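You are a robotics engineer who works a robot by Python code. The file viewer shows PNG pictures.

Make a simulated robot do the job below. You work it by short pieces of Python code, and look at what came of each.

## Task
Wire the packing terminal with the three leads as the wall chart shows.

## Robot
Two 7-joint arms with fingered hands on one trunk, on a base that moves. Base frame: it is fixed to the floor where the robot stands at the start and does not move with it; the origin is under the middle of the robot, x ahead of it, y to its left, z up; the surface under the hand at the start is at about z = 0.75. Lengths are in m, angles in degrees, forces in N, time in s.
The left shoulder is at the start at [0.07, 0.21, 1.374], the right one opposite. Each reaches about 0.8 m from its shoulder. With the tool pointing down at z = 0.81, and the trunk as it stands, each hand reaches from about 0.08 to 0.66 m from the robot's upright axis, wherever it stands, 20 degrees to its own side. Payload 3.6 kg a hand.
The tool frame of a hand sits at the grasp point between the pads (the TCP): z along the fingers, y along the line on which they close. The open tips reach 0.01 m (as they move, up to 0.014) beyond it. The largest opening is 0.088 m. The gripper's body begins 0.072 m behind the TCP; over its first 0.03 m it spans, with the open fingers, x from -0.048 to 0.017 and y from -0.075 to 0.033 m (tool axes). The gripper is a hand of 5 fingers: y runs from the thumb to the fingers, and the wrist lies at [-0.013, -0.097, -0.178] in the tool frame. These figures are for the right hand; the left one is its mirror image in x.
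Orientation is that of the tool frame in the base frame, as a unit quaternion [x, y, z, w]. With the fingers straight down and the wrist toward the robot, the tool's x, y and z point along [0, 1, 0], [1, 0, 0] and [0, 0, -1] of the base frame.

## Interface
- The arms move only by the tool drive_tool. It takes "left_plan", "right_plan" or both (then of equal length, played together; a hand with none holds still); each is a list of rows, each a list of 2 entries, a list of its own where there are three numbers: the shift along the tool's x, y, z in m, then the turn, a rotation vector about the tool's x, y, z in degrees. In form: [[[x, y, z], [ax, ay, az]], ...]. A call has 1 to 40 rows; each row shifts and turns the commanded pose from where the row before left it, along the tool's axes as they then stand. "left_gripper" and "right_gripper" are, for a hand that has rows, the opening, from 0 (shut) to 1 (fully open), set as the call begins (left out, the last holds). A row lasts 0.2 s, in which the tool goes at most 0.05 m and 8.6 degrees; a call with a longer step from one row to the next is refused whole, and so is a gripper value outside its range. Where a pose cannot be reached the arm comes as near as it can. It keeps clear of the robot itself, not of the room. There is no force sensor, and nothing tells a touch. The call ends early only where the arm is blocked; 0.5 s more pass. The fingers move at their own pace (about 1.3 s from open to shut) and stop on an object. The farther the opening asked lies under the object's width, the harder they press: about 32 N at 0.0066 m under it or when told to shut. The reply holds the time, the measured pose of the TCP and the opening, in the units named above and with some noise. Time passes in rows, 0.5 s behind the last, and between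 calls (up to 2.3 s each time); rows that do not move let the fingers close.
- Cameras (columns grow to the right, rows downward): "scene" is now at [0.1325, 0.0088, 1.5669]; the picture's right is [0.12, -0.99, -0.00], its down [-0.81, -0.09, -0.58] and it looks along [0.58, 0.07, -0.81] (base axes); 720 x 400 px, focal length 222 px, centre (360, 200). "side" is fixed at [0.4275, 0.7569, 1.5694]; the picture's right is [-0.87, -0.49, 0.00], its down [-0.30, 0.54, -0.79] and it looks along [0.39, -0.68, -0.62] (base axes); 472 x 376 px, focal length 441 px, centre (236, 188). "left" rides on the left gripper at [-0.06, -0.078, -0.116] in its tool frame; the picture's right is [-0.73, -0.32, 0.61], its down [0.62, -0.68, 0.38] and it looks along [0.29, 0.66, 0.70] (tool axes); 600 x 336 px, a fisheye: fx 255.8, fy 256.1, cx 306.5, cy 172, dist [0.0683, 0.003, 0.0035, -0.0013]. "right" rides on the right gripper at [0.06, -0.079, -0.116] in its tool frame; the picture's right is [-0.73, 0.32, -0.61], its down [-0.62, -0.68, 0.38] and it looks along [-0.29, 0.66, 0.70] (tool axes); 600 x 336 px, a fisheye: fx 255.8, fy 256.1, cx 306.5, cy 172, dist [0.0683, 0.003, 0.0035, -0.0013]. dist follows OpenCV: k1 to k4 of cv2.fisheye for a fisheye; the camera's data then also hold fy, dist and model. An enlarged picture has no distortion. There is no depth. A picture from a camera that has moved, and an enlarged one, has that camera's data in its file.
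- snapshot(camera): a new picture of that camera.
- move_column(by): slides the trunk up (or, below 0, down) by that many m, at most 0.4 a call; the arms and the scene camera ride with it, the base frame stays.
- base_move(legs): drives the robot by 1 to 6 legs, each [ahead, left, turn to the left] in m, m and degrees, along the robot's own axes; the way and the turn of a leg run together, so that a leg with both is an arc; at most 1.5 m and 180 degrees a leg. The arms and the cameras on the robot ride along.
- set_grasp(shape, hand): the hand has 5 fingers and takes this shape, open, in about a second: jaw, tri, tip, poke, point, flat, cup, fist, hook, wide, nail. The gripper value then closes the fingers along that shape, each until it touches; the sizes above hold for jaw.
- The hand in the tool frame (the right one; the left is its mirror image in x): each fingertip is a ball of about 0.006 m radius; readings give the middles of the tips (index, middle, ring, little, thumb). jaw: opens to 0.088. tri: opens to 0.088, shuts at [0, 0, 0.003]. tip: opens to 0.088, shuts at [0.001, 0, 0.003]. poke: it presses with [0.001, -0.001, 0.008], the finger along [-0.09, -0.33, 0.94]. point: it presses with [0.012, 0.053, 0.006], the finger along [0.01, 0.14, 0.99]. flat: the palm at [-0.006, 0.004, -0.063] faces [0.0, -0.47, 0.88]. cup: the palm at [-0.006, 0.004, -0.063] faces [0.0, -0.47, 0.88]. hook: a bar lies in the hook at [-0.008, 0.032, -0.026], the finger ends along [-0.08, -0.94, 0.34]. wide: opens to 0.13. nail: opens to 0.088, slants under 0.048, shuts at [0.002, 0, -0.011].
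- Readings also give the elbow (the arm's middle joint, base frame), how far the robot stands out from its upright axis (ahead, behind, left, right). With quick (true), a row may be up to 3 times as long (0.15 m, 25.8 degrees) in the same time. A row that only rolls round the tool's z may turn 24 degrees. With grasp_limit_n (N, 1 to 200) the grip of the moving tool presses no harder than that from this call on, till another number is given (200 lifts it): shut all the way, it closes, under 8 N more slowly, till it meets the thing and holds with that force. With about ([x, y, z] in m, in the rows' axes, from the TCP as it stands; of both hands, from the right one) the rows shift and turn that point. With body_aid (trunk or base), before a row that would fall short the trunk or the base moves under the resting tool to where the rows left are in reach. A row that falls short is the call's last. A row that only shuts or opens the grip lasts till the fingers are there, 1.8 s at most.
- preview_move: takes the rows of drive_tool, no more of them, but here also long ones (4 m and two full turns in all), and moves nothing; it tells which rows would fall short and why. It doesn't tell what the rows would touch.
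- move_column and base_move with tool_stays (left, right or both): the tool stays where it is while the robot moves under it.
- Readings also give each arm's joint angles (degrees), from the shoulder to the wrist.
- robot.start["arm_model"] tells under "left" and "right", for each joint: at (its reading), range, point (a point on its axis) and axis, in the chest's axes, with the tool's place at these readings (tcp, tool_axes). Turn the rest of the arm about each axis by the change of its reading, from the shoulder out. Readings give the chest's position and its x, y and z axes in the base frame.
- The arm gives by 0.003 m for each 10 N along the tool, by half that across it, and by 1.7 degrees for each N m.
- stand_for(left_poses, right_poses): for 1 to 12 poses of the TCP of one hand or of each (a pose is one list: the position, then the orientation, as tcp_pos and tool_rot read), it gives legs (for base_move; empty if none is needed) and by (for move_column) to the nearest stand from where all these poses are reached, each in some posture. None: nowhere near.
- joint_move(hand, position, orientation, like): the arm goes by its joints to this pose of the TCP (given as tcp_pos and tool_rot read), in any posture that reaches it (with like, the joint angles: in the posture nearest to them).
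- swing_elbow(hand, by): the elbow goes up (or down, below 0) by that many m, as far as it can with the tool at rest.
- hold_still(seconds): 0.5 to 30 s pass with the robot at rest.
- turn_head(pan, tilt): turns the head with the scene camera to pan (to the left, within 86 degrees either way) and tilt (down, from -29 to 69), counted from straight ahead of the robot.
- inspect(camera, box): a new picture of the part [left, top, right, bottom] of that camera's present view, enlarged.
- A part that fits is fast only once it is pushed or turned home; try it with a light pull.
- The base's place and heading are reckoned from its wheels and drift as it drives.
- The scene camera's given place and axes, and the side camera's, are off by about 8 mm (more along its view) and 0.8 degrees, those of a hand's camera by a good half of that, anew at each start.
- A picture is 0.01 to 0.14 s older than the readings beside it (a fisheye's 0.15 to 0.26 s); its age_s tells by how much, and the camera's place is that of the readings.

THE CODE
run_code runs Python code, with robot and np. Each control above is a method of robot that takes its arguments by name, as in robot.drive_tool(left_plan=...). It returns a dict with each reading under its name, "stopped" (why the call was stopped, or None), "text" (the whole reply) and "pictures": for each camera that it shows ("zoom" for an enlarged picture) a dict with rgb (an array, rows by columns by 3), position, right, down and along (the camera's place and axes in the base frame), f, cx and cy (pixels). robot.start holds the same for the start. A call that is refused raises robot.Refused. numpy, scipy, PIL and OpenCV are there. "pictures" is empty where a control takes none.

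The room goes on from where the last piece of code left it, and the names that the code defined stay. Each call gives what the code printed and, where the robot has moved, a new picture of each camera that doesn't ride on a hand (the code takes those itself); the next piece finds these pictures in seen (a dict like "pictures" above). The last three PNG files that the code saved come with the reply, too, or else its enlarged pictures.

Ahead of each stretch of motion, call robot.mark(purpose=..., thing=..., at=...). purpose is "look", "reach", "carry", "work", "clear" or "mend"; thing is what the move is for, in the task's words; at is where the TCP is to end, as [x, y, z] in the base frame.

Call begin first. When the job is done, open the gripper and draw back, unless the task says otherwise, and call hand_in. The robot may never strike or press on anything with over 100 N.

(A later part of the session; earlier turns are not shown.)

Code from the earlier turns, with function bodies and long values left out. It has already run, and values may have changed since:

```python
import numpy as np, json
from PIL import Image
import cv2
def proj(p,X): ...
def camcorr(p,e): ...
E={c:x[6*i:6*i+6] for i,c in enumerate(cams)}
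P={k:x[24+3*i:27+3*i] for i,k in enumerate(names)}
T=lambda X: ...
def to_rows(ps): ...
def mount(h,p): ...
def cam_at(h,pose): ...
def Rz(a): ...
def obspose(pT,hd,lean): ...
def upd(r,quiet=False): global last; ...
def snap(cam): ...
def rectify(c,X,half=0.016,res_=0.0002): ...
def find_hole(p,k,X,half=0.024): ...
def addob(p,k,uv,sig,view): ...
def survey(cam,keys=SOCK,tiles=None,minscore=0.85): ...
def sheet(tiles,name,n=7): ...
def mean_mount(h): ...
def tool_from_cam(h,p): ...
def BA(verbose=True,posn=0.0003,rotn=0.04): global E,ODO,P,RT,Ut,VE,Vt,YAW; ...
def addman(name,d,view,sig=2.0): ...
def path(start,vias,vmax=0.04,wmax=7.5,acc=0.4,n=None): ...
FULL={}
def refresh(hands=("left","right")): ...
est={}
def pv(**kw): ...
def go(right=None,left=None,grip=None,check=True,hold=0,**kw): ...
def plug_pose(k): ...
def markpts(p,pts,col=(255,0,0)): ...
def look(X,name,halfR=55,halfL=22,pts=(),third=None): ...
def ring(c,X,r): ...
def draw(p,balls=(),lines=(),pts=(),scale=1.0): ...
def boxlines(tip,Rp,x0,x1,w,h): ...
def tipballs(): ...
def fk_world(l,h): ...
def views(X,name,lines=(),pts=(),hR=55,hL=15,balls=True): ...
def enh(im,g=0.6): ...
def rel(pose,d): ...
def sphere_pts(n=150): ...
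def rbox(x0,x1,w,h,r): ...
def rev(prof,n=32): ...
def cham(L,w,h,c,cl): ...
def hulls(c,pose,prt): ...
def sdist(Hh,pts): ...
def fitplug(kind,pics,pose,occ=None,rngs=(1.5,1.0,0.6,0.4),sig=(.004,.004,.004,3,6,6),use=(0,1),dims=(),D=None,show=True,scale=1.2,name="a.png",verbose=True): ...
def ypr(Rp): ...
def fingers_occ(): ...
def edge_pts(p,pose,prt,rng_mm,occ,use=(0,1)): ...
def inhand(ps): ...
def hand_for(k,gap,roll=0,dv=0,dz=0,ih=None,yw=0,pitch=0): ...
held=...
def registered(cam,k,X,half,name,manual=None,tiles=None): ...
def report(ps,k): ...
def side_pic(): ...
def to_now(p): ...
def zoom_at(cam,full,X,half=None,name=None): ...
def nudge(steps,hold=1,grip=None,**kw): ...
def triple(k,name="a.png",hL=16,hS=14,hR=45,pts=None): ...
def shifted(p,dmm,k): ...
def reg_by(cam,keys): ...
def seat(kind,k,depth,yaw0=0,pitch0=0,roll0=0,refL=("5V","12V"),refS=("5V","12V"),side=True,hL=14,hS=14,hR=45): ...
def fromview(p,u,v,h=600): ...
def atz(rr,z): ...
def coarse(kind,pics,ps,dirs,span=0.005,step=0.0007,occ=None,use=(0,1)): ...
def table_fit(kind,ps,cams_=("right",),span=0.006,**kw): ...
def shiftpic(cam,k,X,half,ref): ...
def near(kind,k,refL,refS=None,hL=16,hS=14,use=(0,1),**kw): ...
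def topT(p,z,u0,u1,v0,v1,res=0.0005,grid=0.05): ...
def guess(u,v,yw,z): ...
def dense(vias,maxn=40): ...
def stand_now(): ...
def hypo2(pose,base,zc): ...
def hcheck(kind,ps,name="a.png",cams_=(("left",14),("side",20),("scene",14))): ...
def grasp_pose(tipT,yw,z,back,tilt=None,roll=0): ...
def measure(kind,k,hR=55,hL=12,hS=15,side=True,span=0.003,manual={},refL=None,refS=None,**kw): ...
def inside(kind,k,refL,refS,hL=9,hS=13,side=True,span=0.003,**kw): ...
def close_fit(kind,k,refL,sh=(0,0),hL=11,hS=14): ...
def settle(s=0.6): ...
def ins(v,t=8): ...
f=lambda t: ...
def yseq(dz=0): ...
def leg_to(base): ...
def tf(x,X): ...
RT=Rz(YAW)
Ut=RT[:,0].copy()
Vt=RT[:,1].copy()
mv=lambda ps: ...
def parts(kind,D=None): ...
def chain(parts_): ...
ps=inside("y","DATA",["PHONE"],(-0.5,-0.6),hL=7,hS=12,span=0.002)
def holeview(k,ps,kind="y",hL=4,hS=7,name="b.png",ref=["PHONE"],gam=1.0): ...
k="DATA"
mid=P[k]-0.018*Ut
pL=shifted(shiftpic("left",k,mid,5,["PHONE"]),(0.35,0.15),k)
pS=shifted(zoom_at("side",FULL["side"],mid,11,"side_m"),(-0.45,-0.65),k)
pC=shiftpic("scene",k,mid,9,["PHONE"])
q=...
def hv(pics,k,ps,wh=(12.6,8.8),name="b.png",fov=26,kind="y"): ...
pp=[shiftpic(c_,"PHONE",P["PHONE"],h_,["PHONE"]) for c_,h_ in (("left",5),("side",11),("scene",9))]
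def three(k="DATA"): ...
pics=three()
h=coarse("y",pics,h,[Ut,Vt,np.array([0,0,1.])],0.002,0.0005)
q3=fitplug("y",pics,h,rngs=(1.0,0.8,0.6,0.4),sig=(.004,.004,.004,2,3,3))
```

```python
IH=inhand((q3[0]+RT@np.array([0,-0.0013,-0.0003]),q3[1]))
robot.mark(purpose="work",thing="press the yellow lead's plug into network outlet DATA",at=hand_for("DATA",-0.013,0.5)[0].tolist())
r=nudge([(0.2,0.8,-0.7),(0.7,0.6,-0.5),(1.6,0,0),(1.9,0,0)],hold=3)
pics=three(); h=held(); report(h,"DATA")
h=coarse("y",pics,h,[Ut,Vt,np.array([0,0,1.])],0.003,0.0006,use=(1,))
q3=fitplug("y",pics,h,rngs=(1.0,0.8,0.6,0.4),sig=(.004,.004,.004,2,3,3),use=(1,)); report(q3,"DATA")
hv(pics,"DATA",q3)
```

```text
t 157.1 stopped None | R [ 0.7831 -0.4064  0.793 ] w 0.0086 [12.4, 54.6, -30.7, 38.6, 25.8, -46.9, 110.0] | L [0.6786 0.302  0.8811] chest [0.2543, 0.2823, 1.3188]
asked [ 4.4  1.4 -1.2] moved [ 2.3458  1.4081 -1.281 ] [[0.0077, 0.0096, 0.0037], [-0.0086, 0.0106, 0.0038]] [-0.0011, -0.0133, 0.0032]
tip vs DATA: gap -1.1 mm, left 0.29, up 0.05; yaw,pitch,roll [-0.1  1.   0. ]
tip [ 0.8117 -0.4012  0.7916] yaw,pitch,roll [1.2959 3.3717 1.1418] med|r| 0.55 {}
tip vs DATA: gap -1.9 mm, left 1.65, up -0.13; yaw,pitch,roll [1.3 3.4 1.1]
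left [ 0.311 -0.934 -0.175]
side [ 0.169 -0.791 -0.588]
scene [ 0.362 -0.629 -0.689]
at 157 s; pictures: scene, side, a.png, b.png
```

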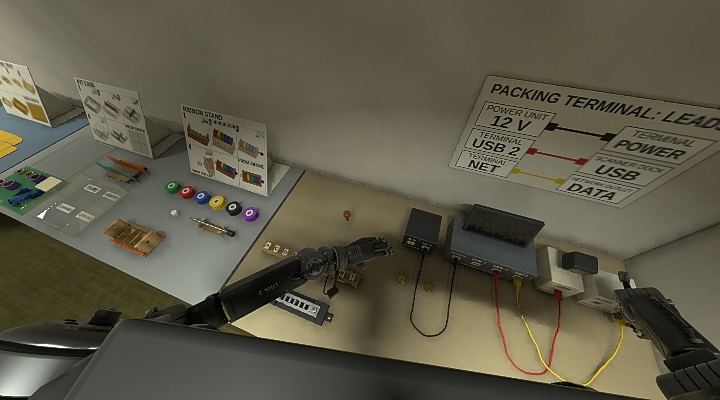

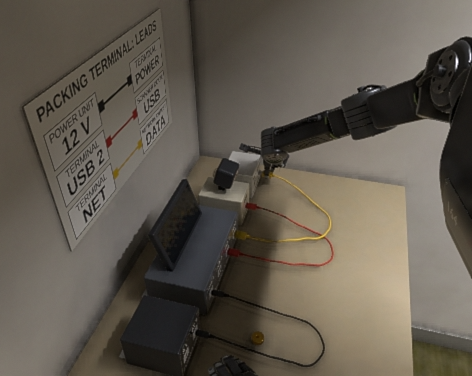

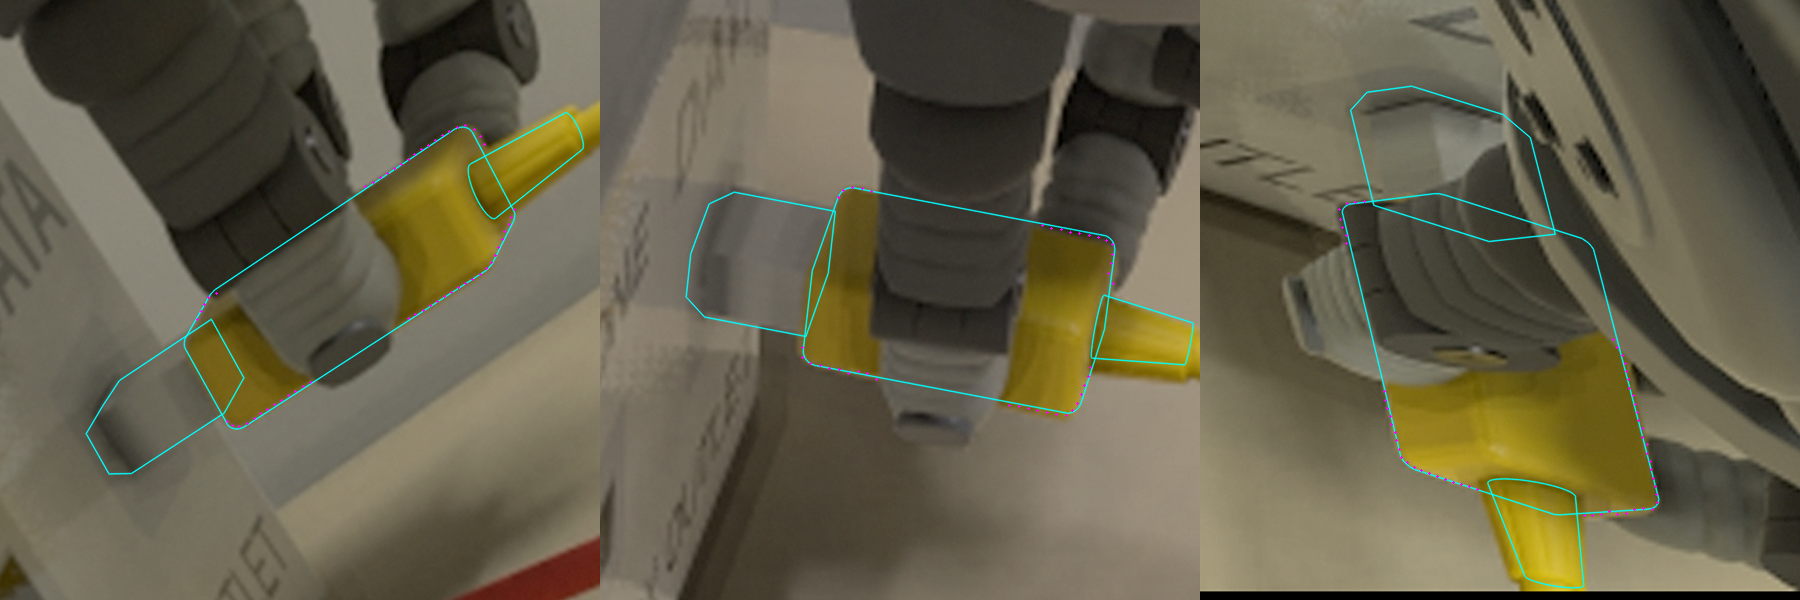

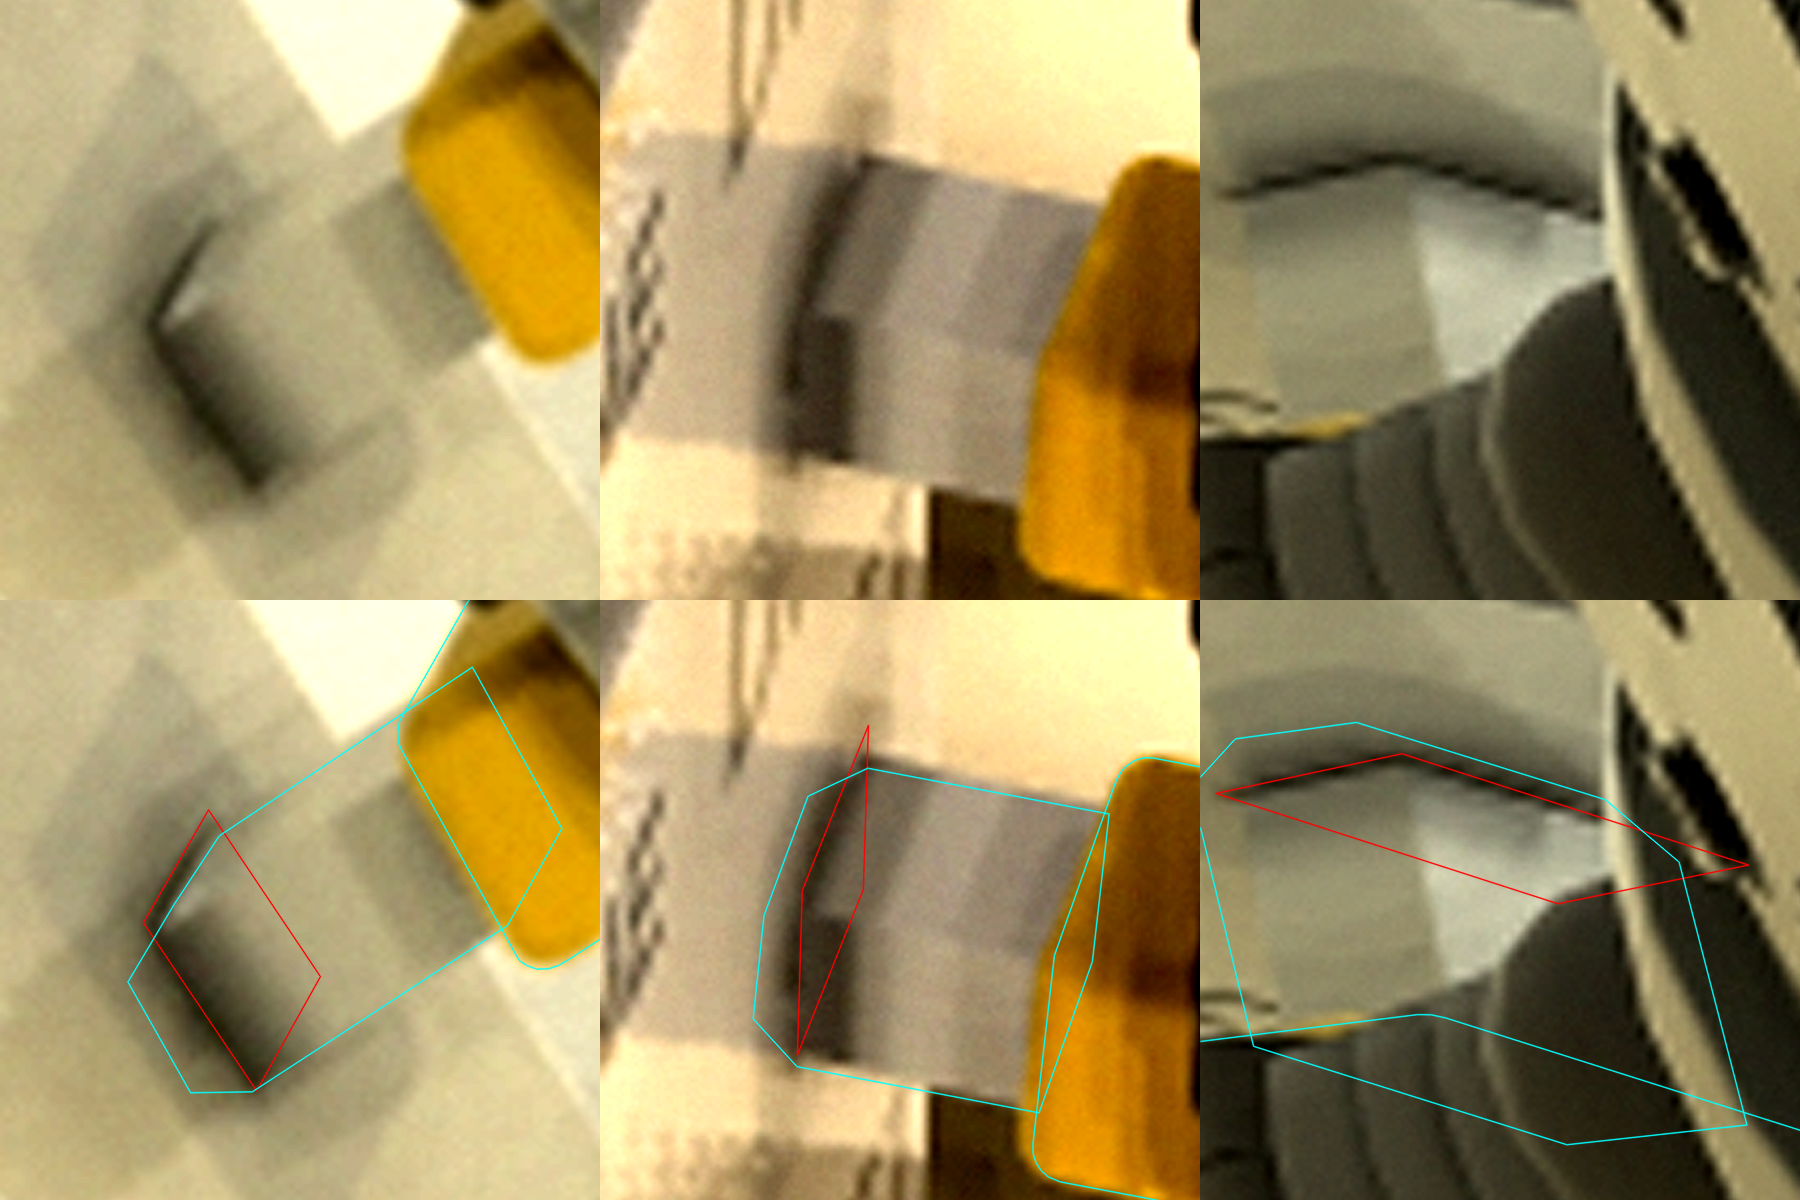

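```python
IH=inhand(q3)
r=nudge([(1.5,0.5,0.8),(2.5,.5,0.5),(2.7,.5,0.1),(2.8,.4,0)],hold=3,grip=0.0,grasp_limit_n=20)
def seatfit():
    pics=three(); h=held(); print("by arm",end=" "); report(h,"DATA")
    h=coarse("y",pics,h,[Ut,Vt,np.array([0,0,1.])],0.004,0.0008,use=(1,))
    q=fitplug("y",pics,h,rngs=(1.0,0.8,0.6,0.4),sig=(.004,.004,.004,2,3,3),use=(1,)); report(q,"DATA")
    hv(pics,"DATA",q,fov=36); return q
q3=seatfit()
```

```text
t 158.6 stopped None | R [ 0.7913 -0.4051  0.795 ] w 0.0075 [15.4, 53.5, -31.0, 35.9, 25.2, -47.0, 108.1] | L [0.6785 0.302  0.8812] chest [0.2535, 0.2821, 1.3178]
asked [9.5 1.9 1.4] moved [8.8127 1.0437 1.0126] [[0.0036, 0.0105, 0.0035], [-0.0101, 0.011, 0.0033]] [-0.0031, -0.0146, 0.0029]
by arm tip vs DATA: gap -10.7 mm, left 2.70, up 0.81; yaw,pitch,roll [1.3 3.2 1.1]
tip [ 0.8168 -0.4026  0.7915] yaw,pitch,roll [-2.524  -0.8279  1.8173] med|r| 0.43 {}
tip vs DATA: gap -7.0 mm, left 0.23, up -0.22; yaw,pitch,roll [-2.5 -0.8  1.8]
left [ 0.311 -0.934 -0.175]
side [ 0.169 -0.791 -0.588]
scene [ 0.362 -0.628 -0.688]
at 159 s; pictures: scene, side, a.png, b.png
```

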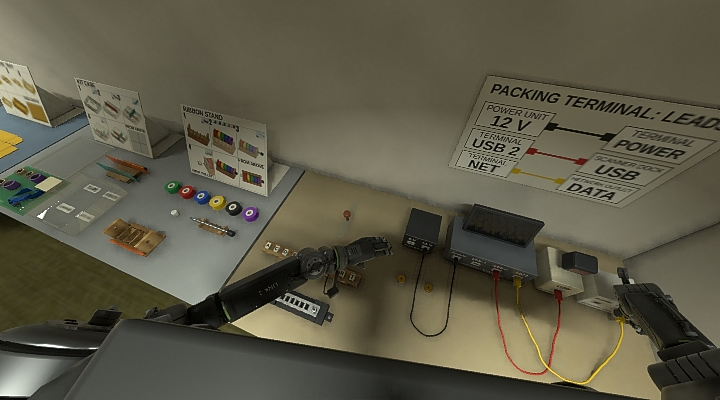

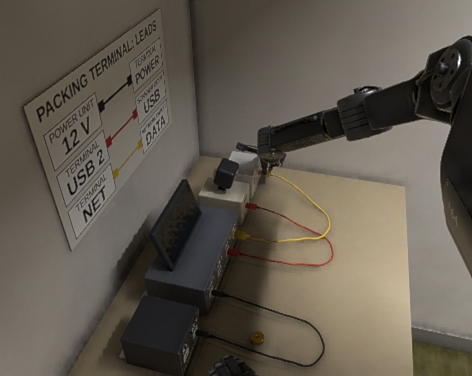

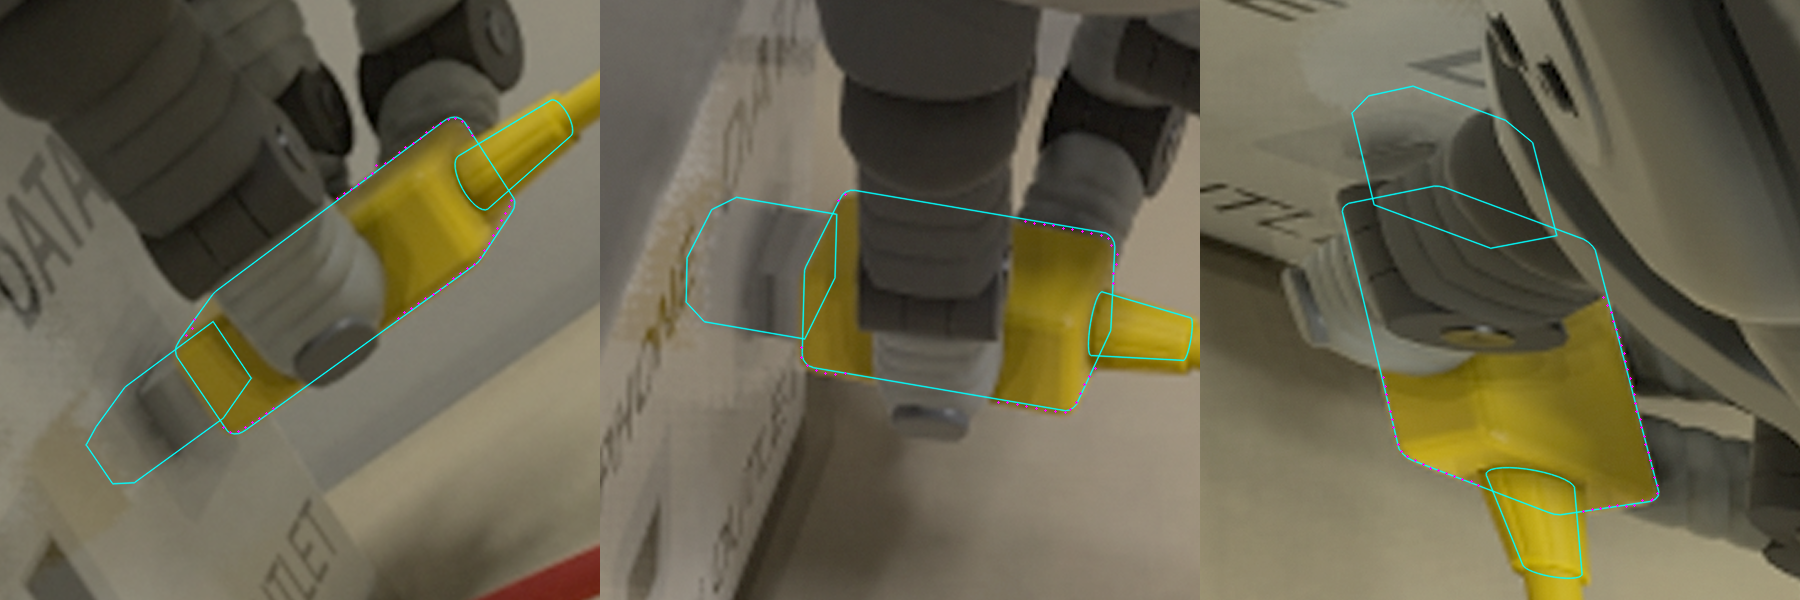

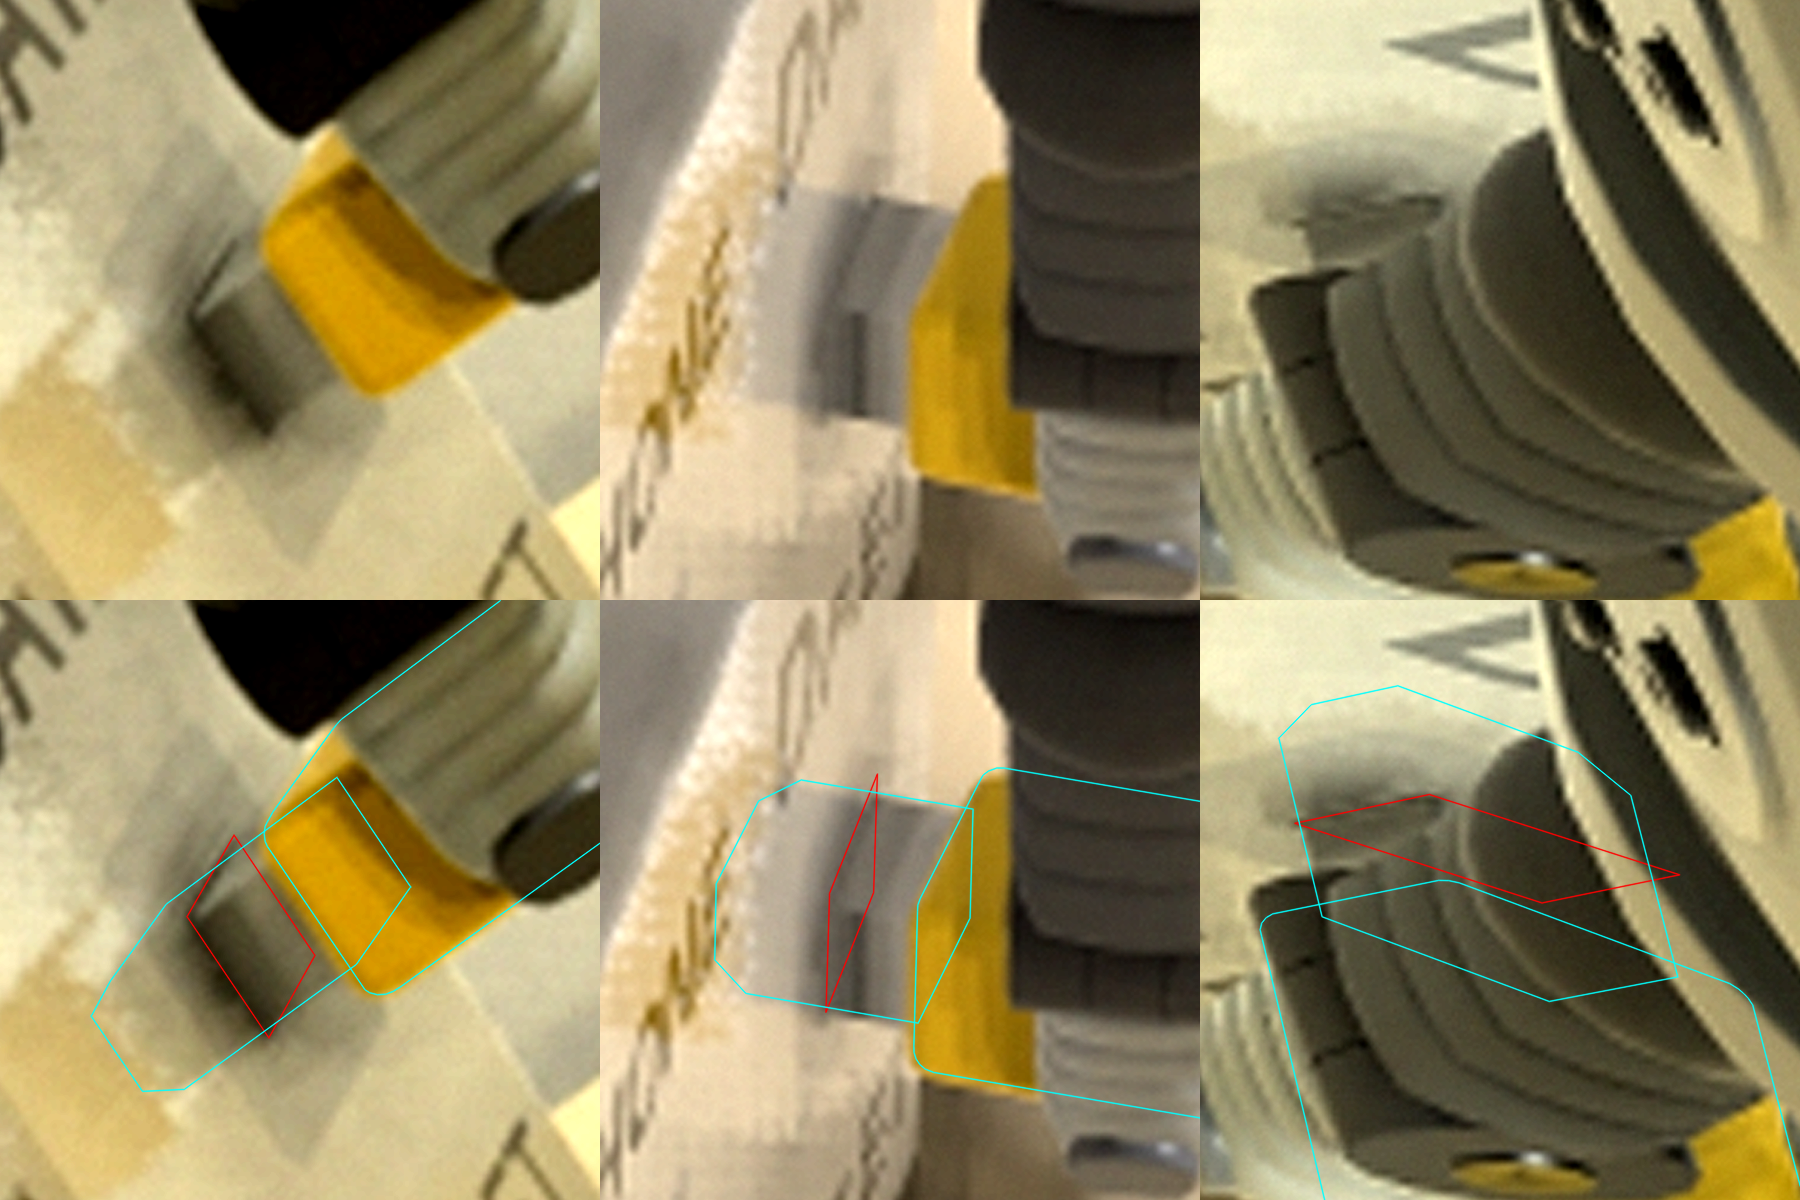

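```python
IH=inhand(q3)
r=nudge([(2.5,-0.6,0),(2.7,-0.4,0),(2.6,0,0)],hold=2)
q3=seatfit()
```

```text
t 159.7 stopped None | R [ 0.7986 -0.4056  0.7951] w 0.0072 [18.8, 51.8, -31.4, 31.2, 24.8, -45.6, 105.6] | L [0.6783 0.3019 0.8813] chest [0.2531, 0.2821, 1.3178]
asked [ 7.8 -1.   0. ] moved [ 4.9344 -0.9766  0.0616] [[0.0036, 0.0105, 0.0035], [-0.0097, 0.0106, 0.0038]] [-0.0038, -0.0125, 0.0017]
by arm tip vs DATA: gap -12.0 mm, left -0.77, up -0.22; yaw,pitch,roll [-2.6 -1.   1.7]
tip [ 0.8221 -0.4031  0.7914] yaw,pitch,roll [-1.0269 -0.449   2.12  ] med|r| 0.49 {}
tip vs DATA: gap -12.3 mm, left -0.29, up -0.33; yaw,pitch,roll [-1.  -0.4  2.1]
left [ 0.311 -0.934 -0.175]
side [ 0.169 -0.791 -0.588]
scene [ 0.363 -0.628 -0.688]
at 160 s; pictures: scene, side, a.png, b.png
```

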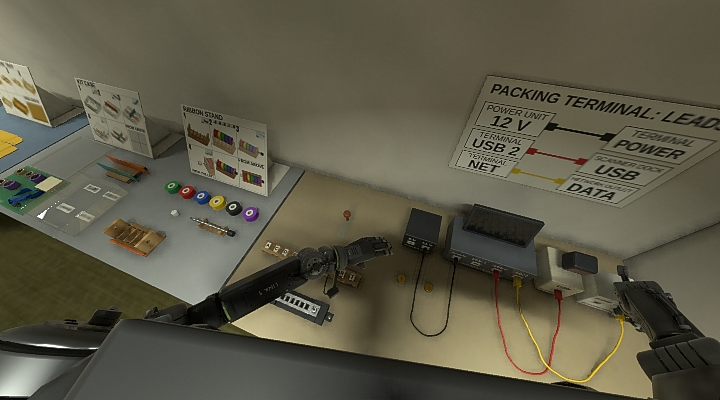

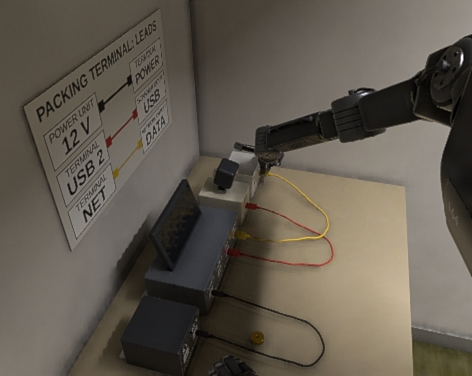

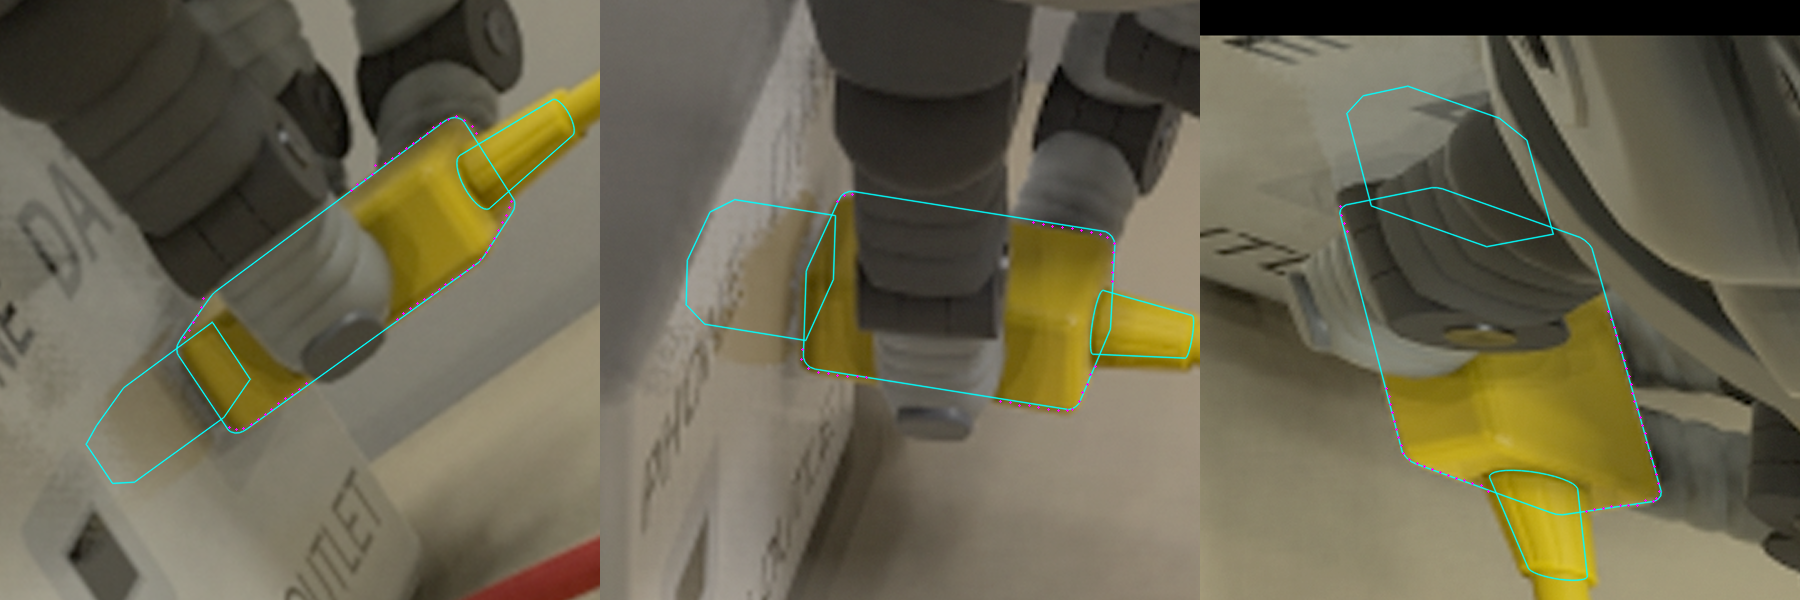

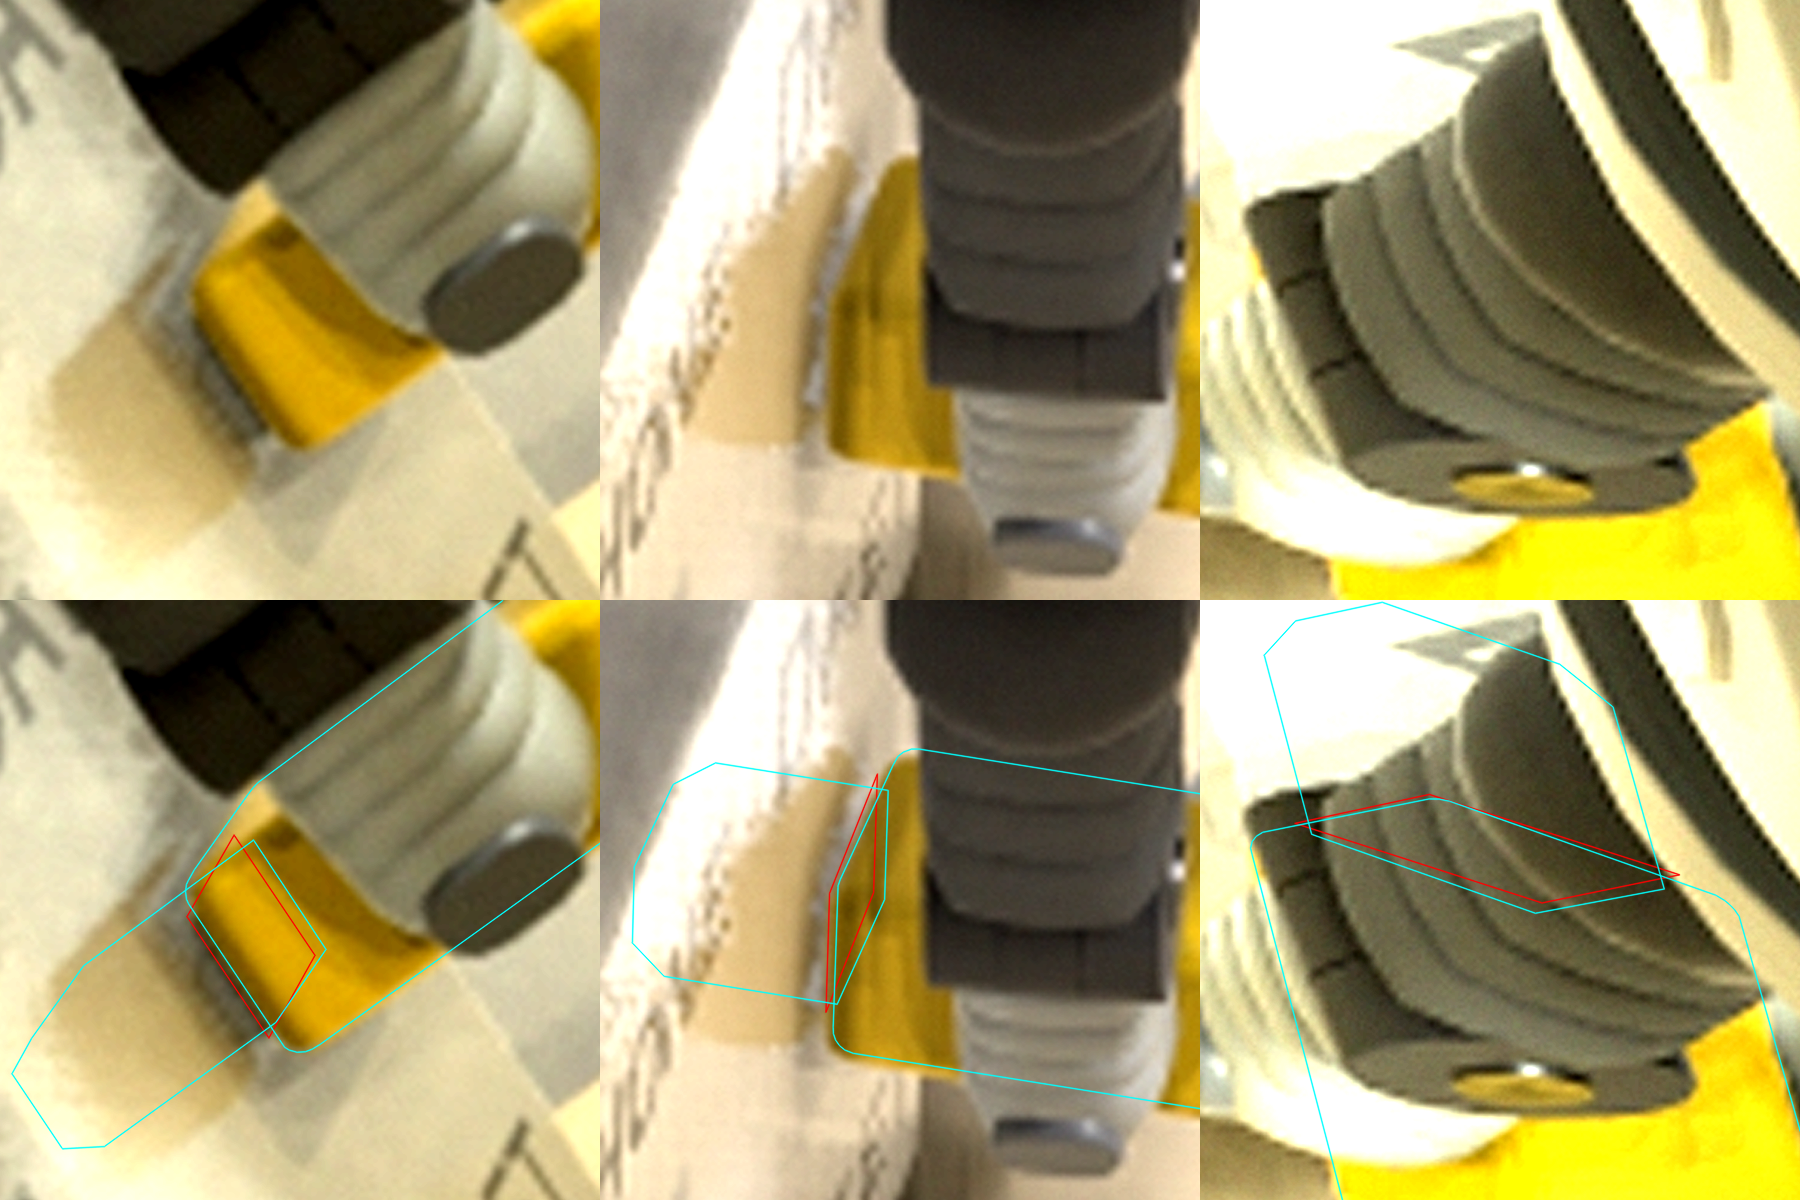

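```python
IH=inhand(q3)
r=nudge([(1.8,0.3,0),(1.8,0.4,0)],hold=3)
q3=seatfit()
```

```text
t 160.8 stopped None | R [ 0.7989 -0.4056  0.7954] w 0.0071 [20.0, 51.1, -31.5, 29.6, 24.6, -45.3, 104.8] | L [0.6773 0.3012 0.8811] chest [0.2536, 0.2817, 1.318]
asked [3.6 0.7 0. ] moved [ 2.1078 -0.1474  0.2898] [[0.0036, 0.0105, 0.0035], [-0.0097, 0.0106, 0.0038]] [-0.0047, -0.0126, 0.0021]
by arm tip vs DATA: gap -14.4 mm, left -0.53, up -0.06; yaw,pitch,roll [-1.2 -0.5  2.2]
tip [ 0.8227 -0.4029  0.7913] yaw,pitch,roll [ 0.0131 -0.6363  2.3568] med|r| 0.5 {}
tip vs DATA: gap -12.9 mm, left -0.06, up -0.40; yaw,pitch,roll [ 0.  -0.6  2.4]
left [ 0.312 -0.934 -0.176]
side [ 0.169 -0.791 -0.588]
scene [ 0.364 -0.628 -0.688]
at 161 s; pictures: scene, side, a.png, b.png
```

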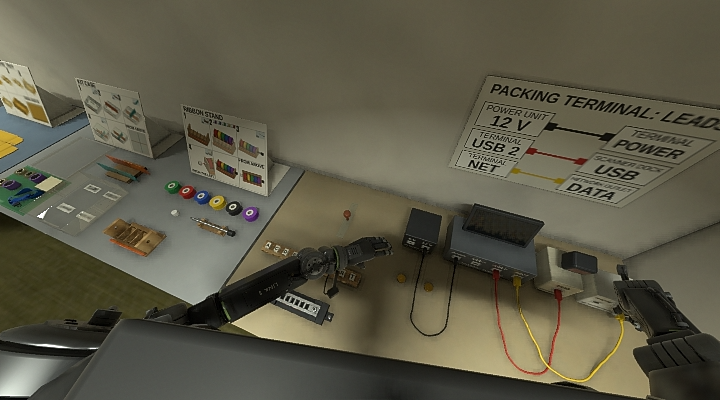

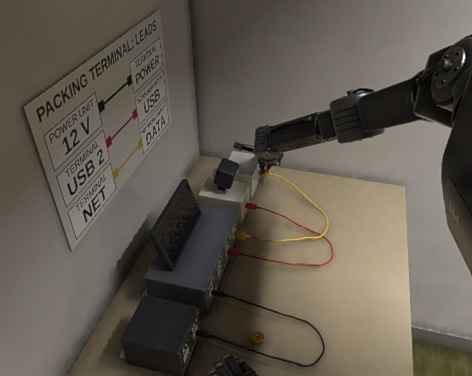

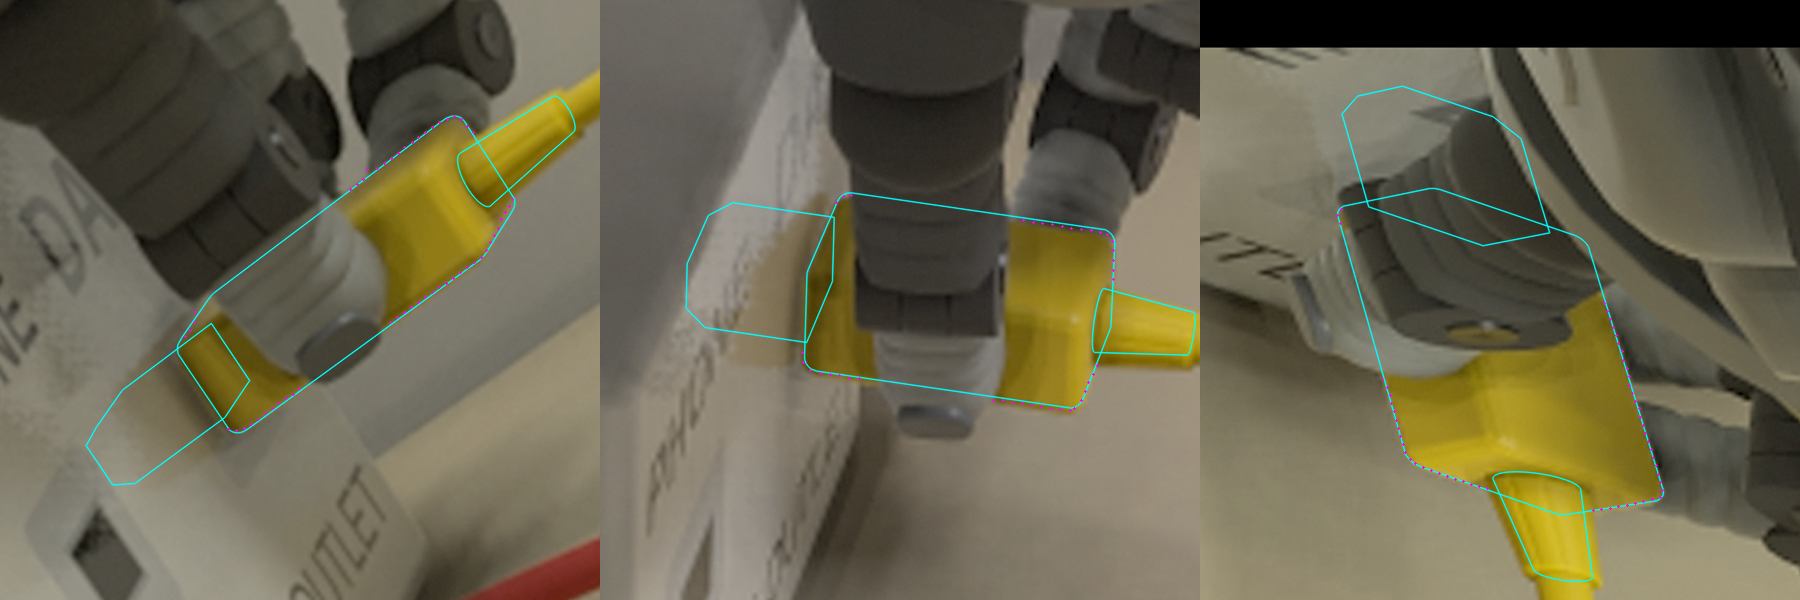

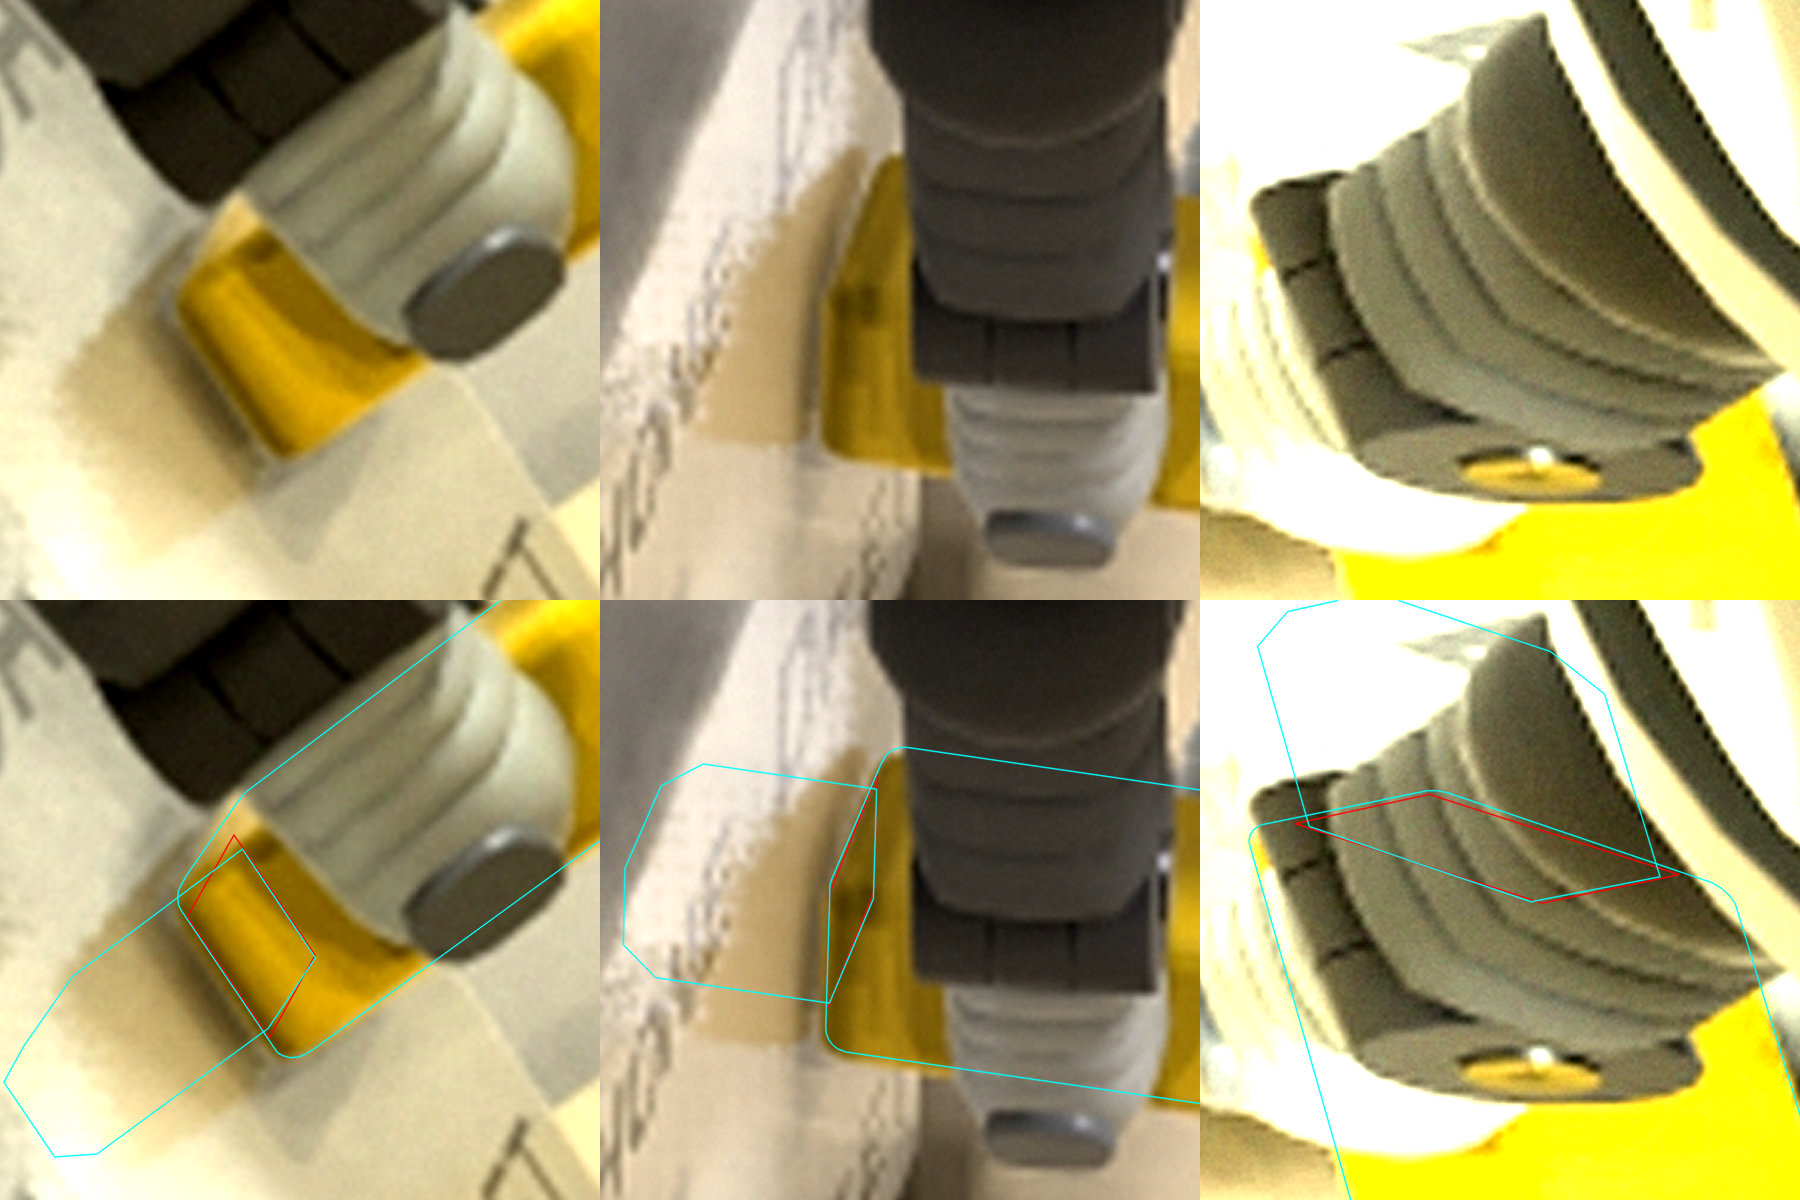

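```python
IH=inhand(q3)
robot.mark(purpose="work",thing="light pull on the yellow lead's plug in network outlet DATA",at=(est["right"][0]-0.007*Ut).tolist())
r=nudge([(-3.5,-0.8,0),(-3.5,-0.6,0),(-3.0,-0.3,0)],hold=3)
IH=inhand(q3)
q3=seatfit()
```

```text
t 162.1 stopped None | R [ 0.7968 -0.4061  0.7957] w 0.0071 [16.6, 52.8, -30.8, 34.0, 25.0, -46.1, 107.0] | L [0.6784 0.3015 0.8797] chest [0.2551, 0.283, 1.3177]
asked [-10.   -1.7   0. ] moved [-3.2707 -0.4113  0.0705] [[0.0036, 0.0105, 0.0035], [-0.0097, 0.0106, 0.0038]] [-0.0028, -0.0118, 0.003]
left not registered
by arm tip vs DATA: gap -12.9 mm, left -0.06, up -0.39; yaw,pitch,roll [ 0.  -0.6  2.4]
tip [ 0.8231 -0.4047  0.7899] yaw,pitch,roll [-2.0761  0.1725  1.6586] med|r| 0.47 {}
tip vs DATA: gap -13.3 mm, left -1.90, up -1.85; yaw,pitch,roll [-2.1  0.2  1.7]
left [ 0.311 -0.934 -0.175]
side [ 0.169 -0.791 -0.588]
scene [ 0.361 -0.629 -0.689]
at 162 s; pictures: scene, side, a.png, b.png
```

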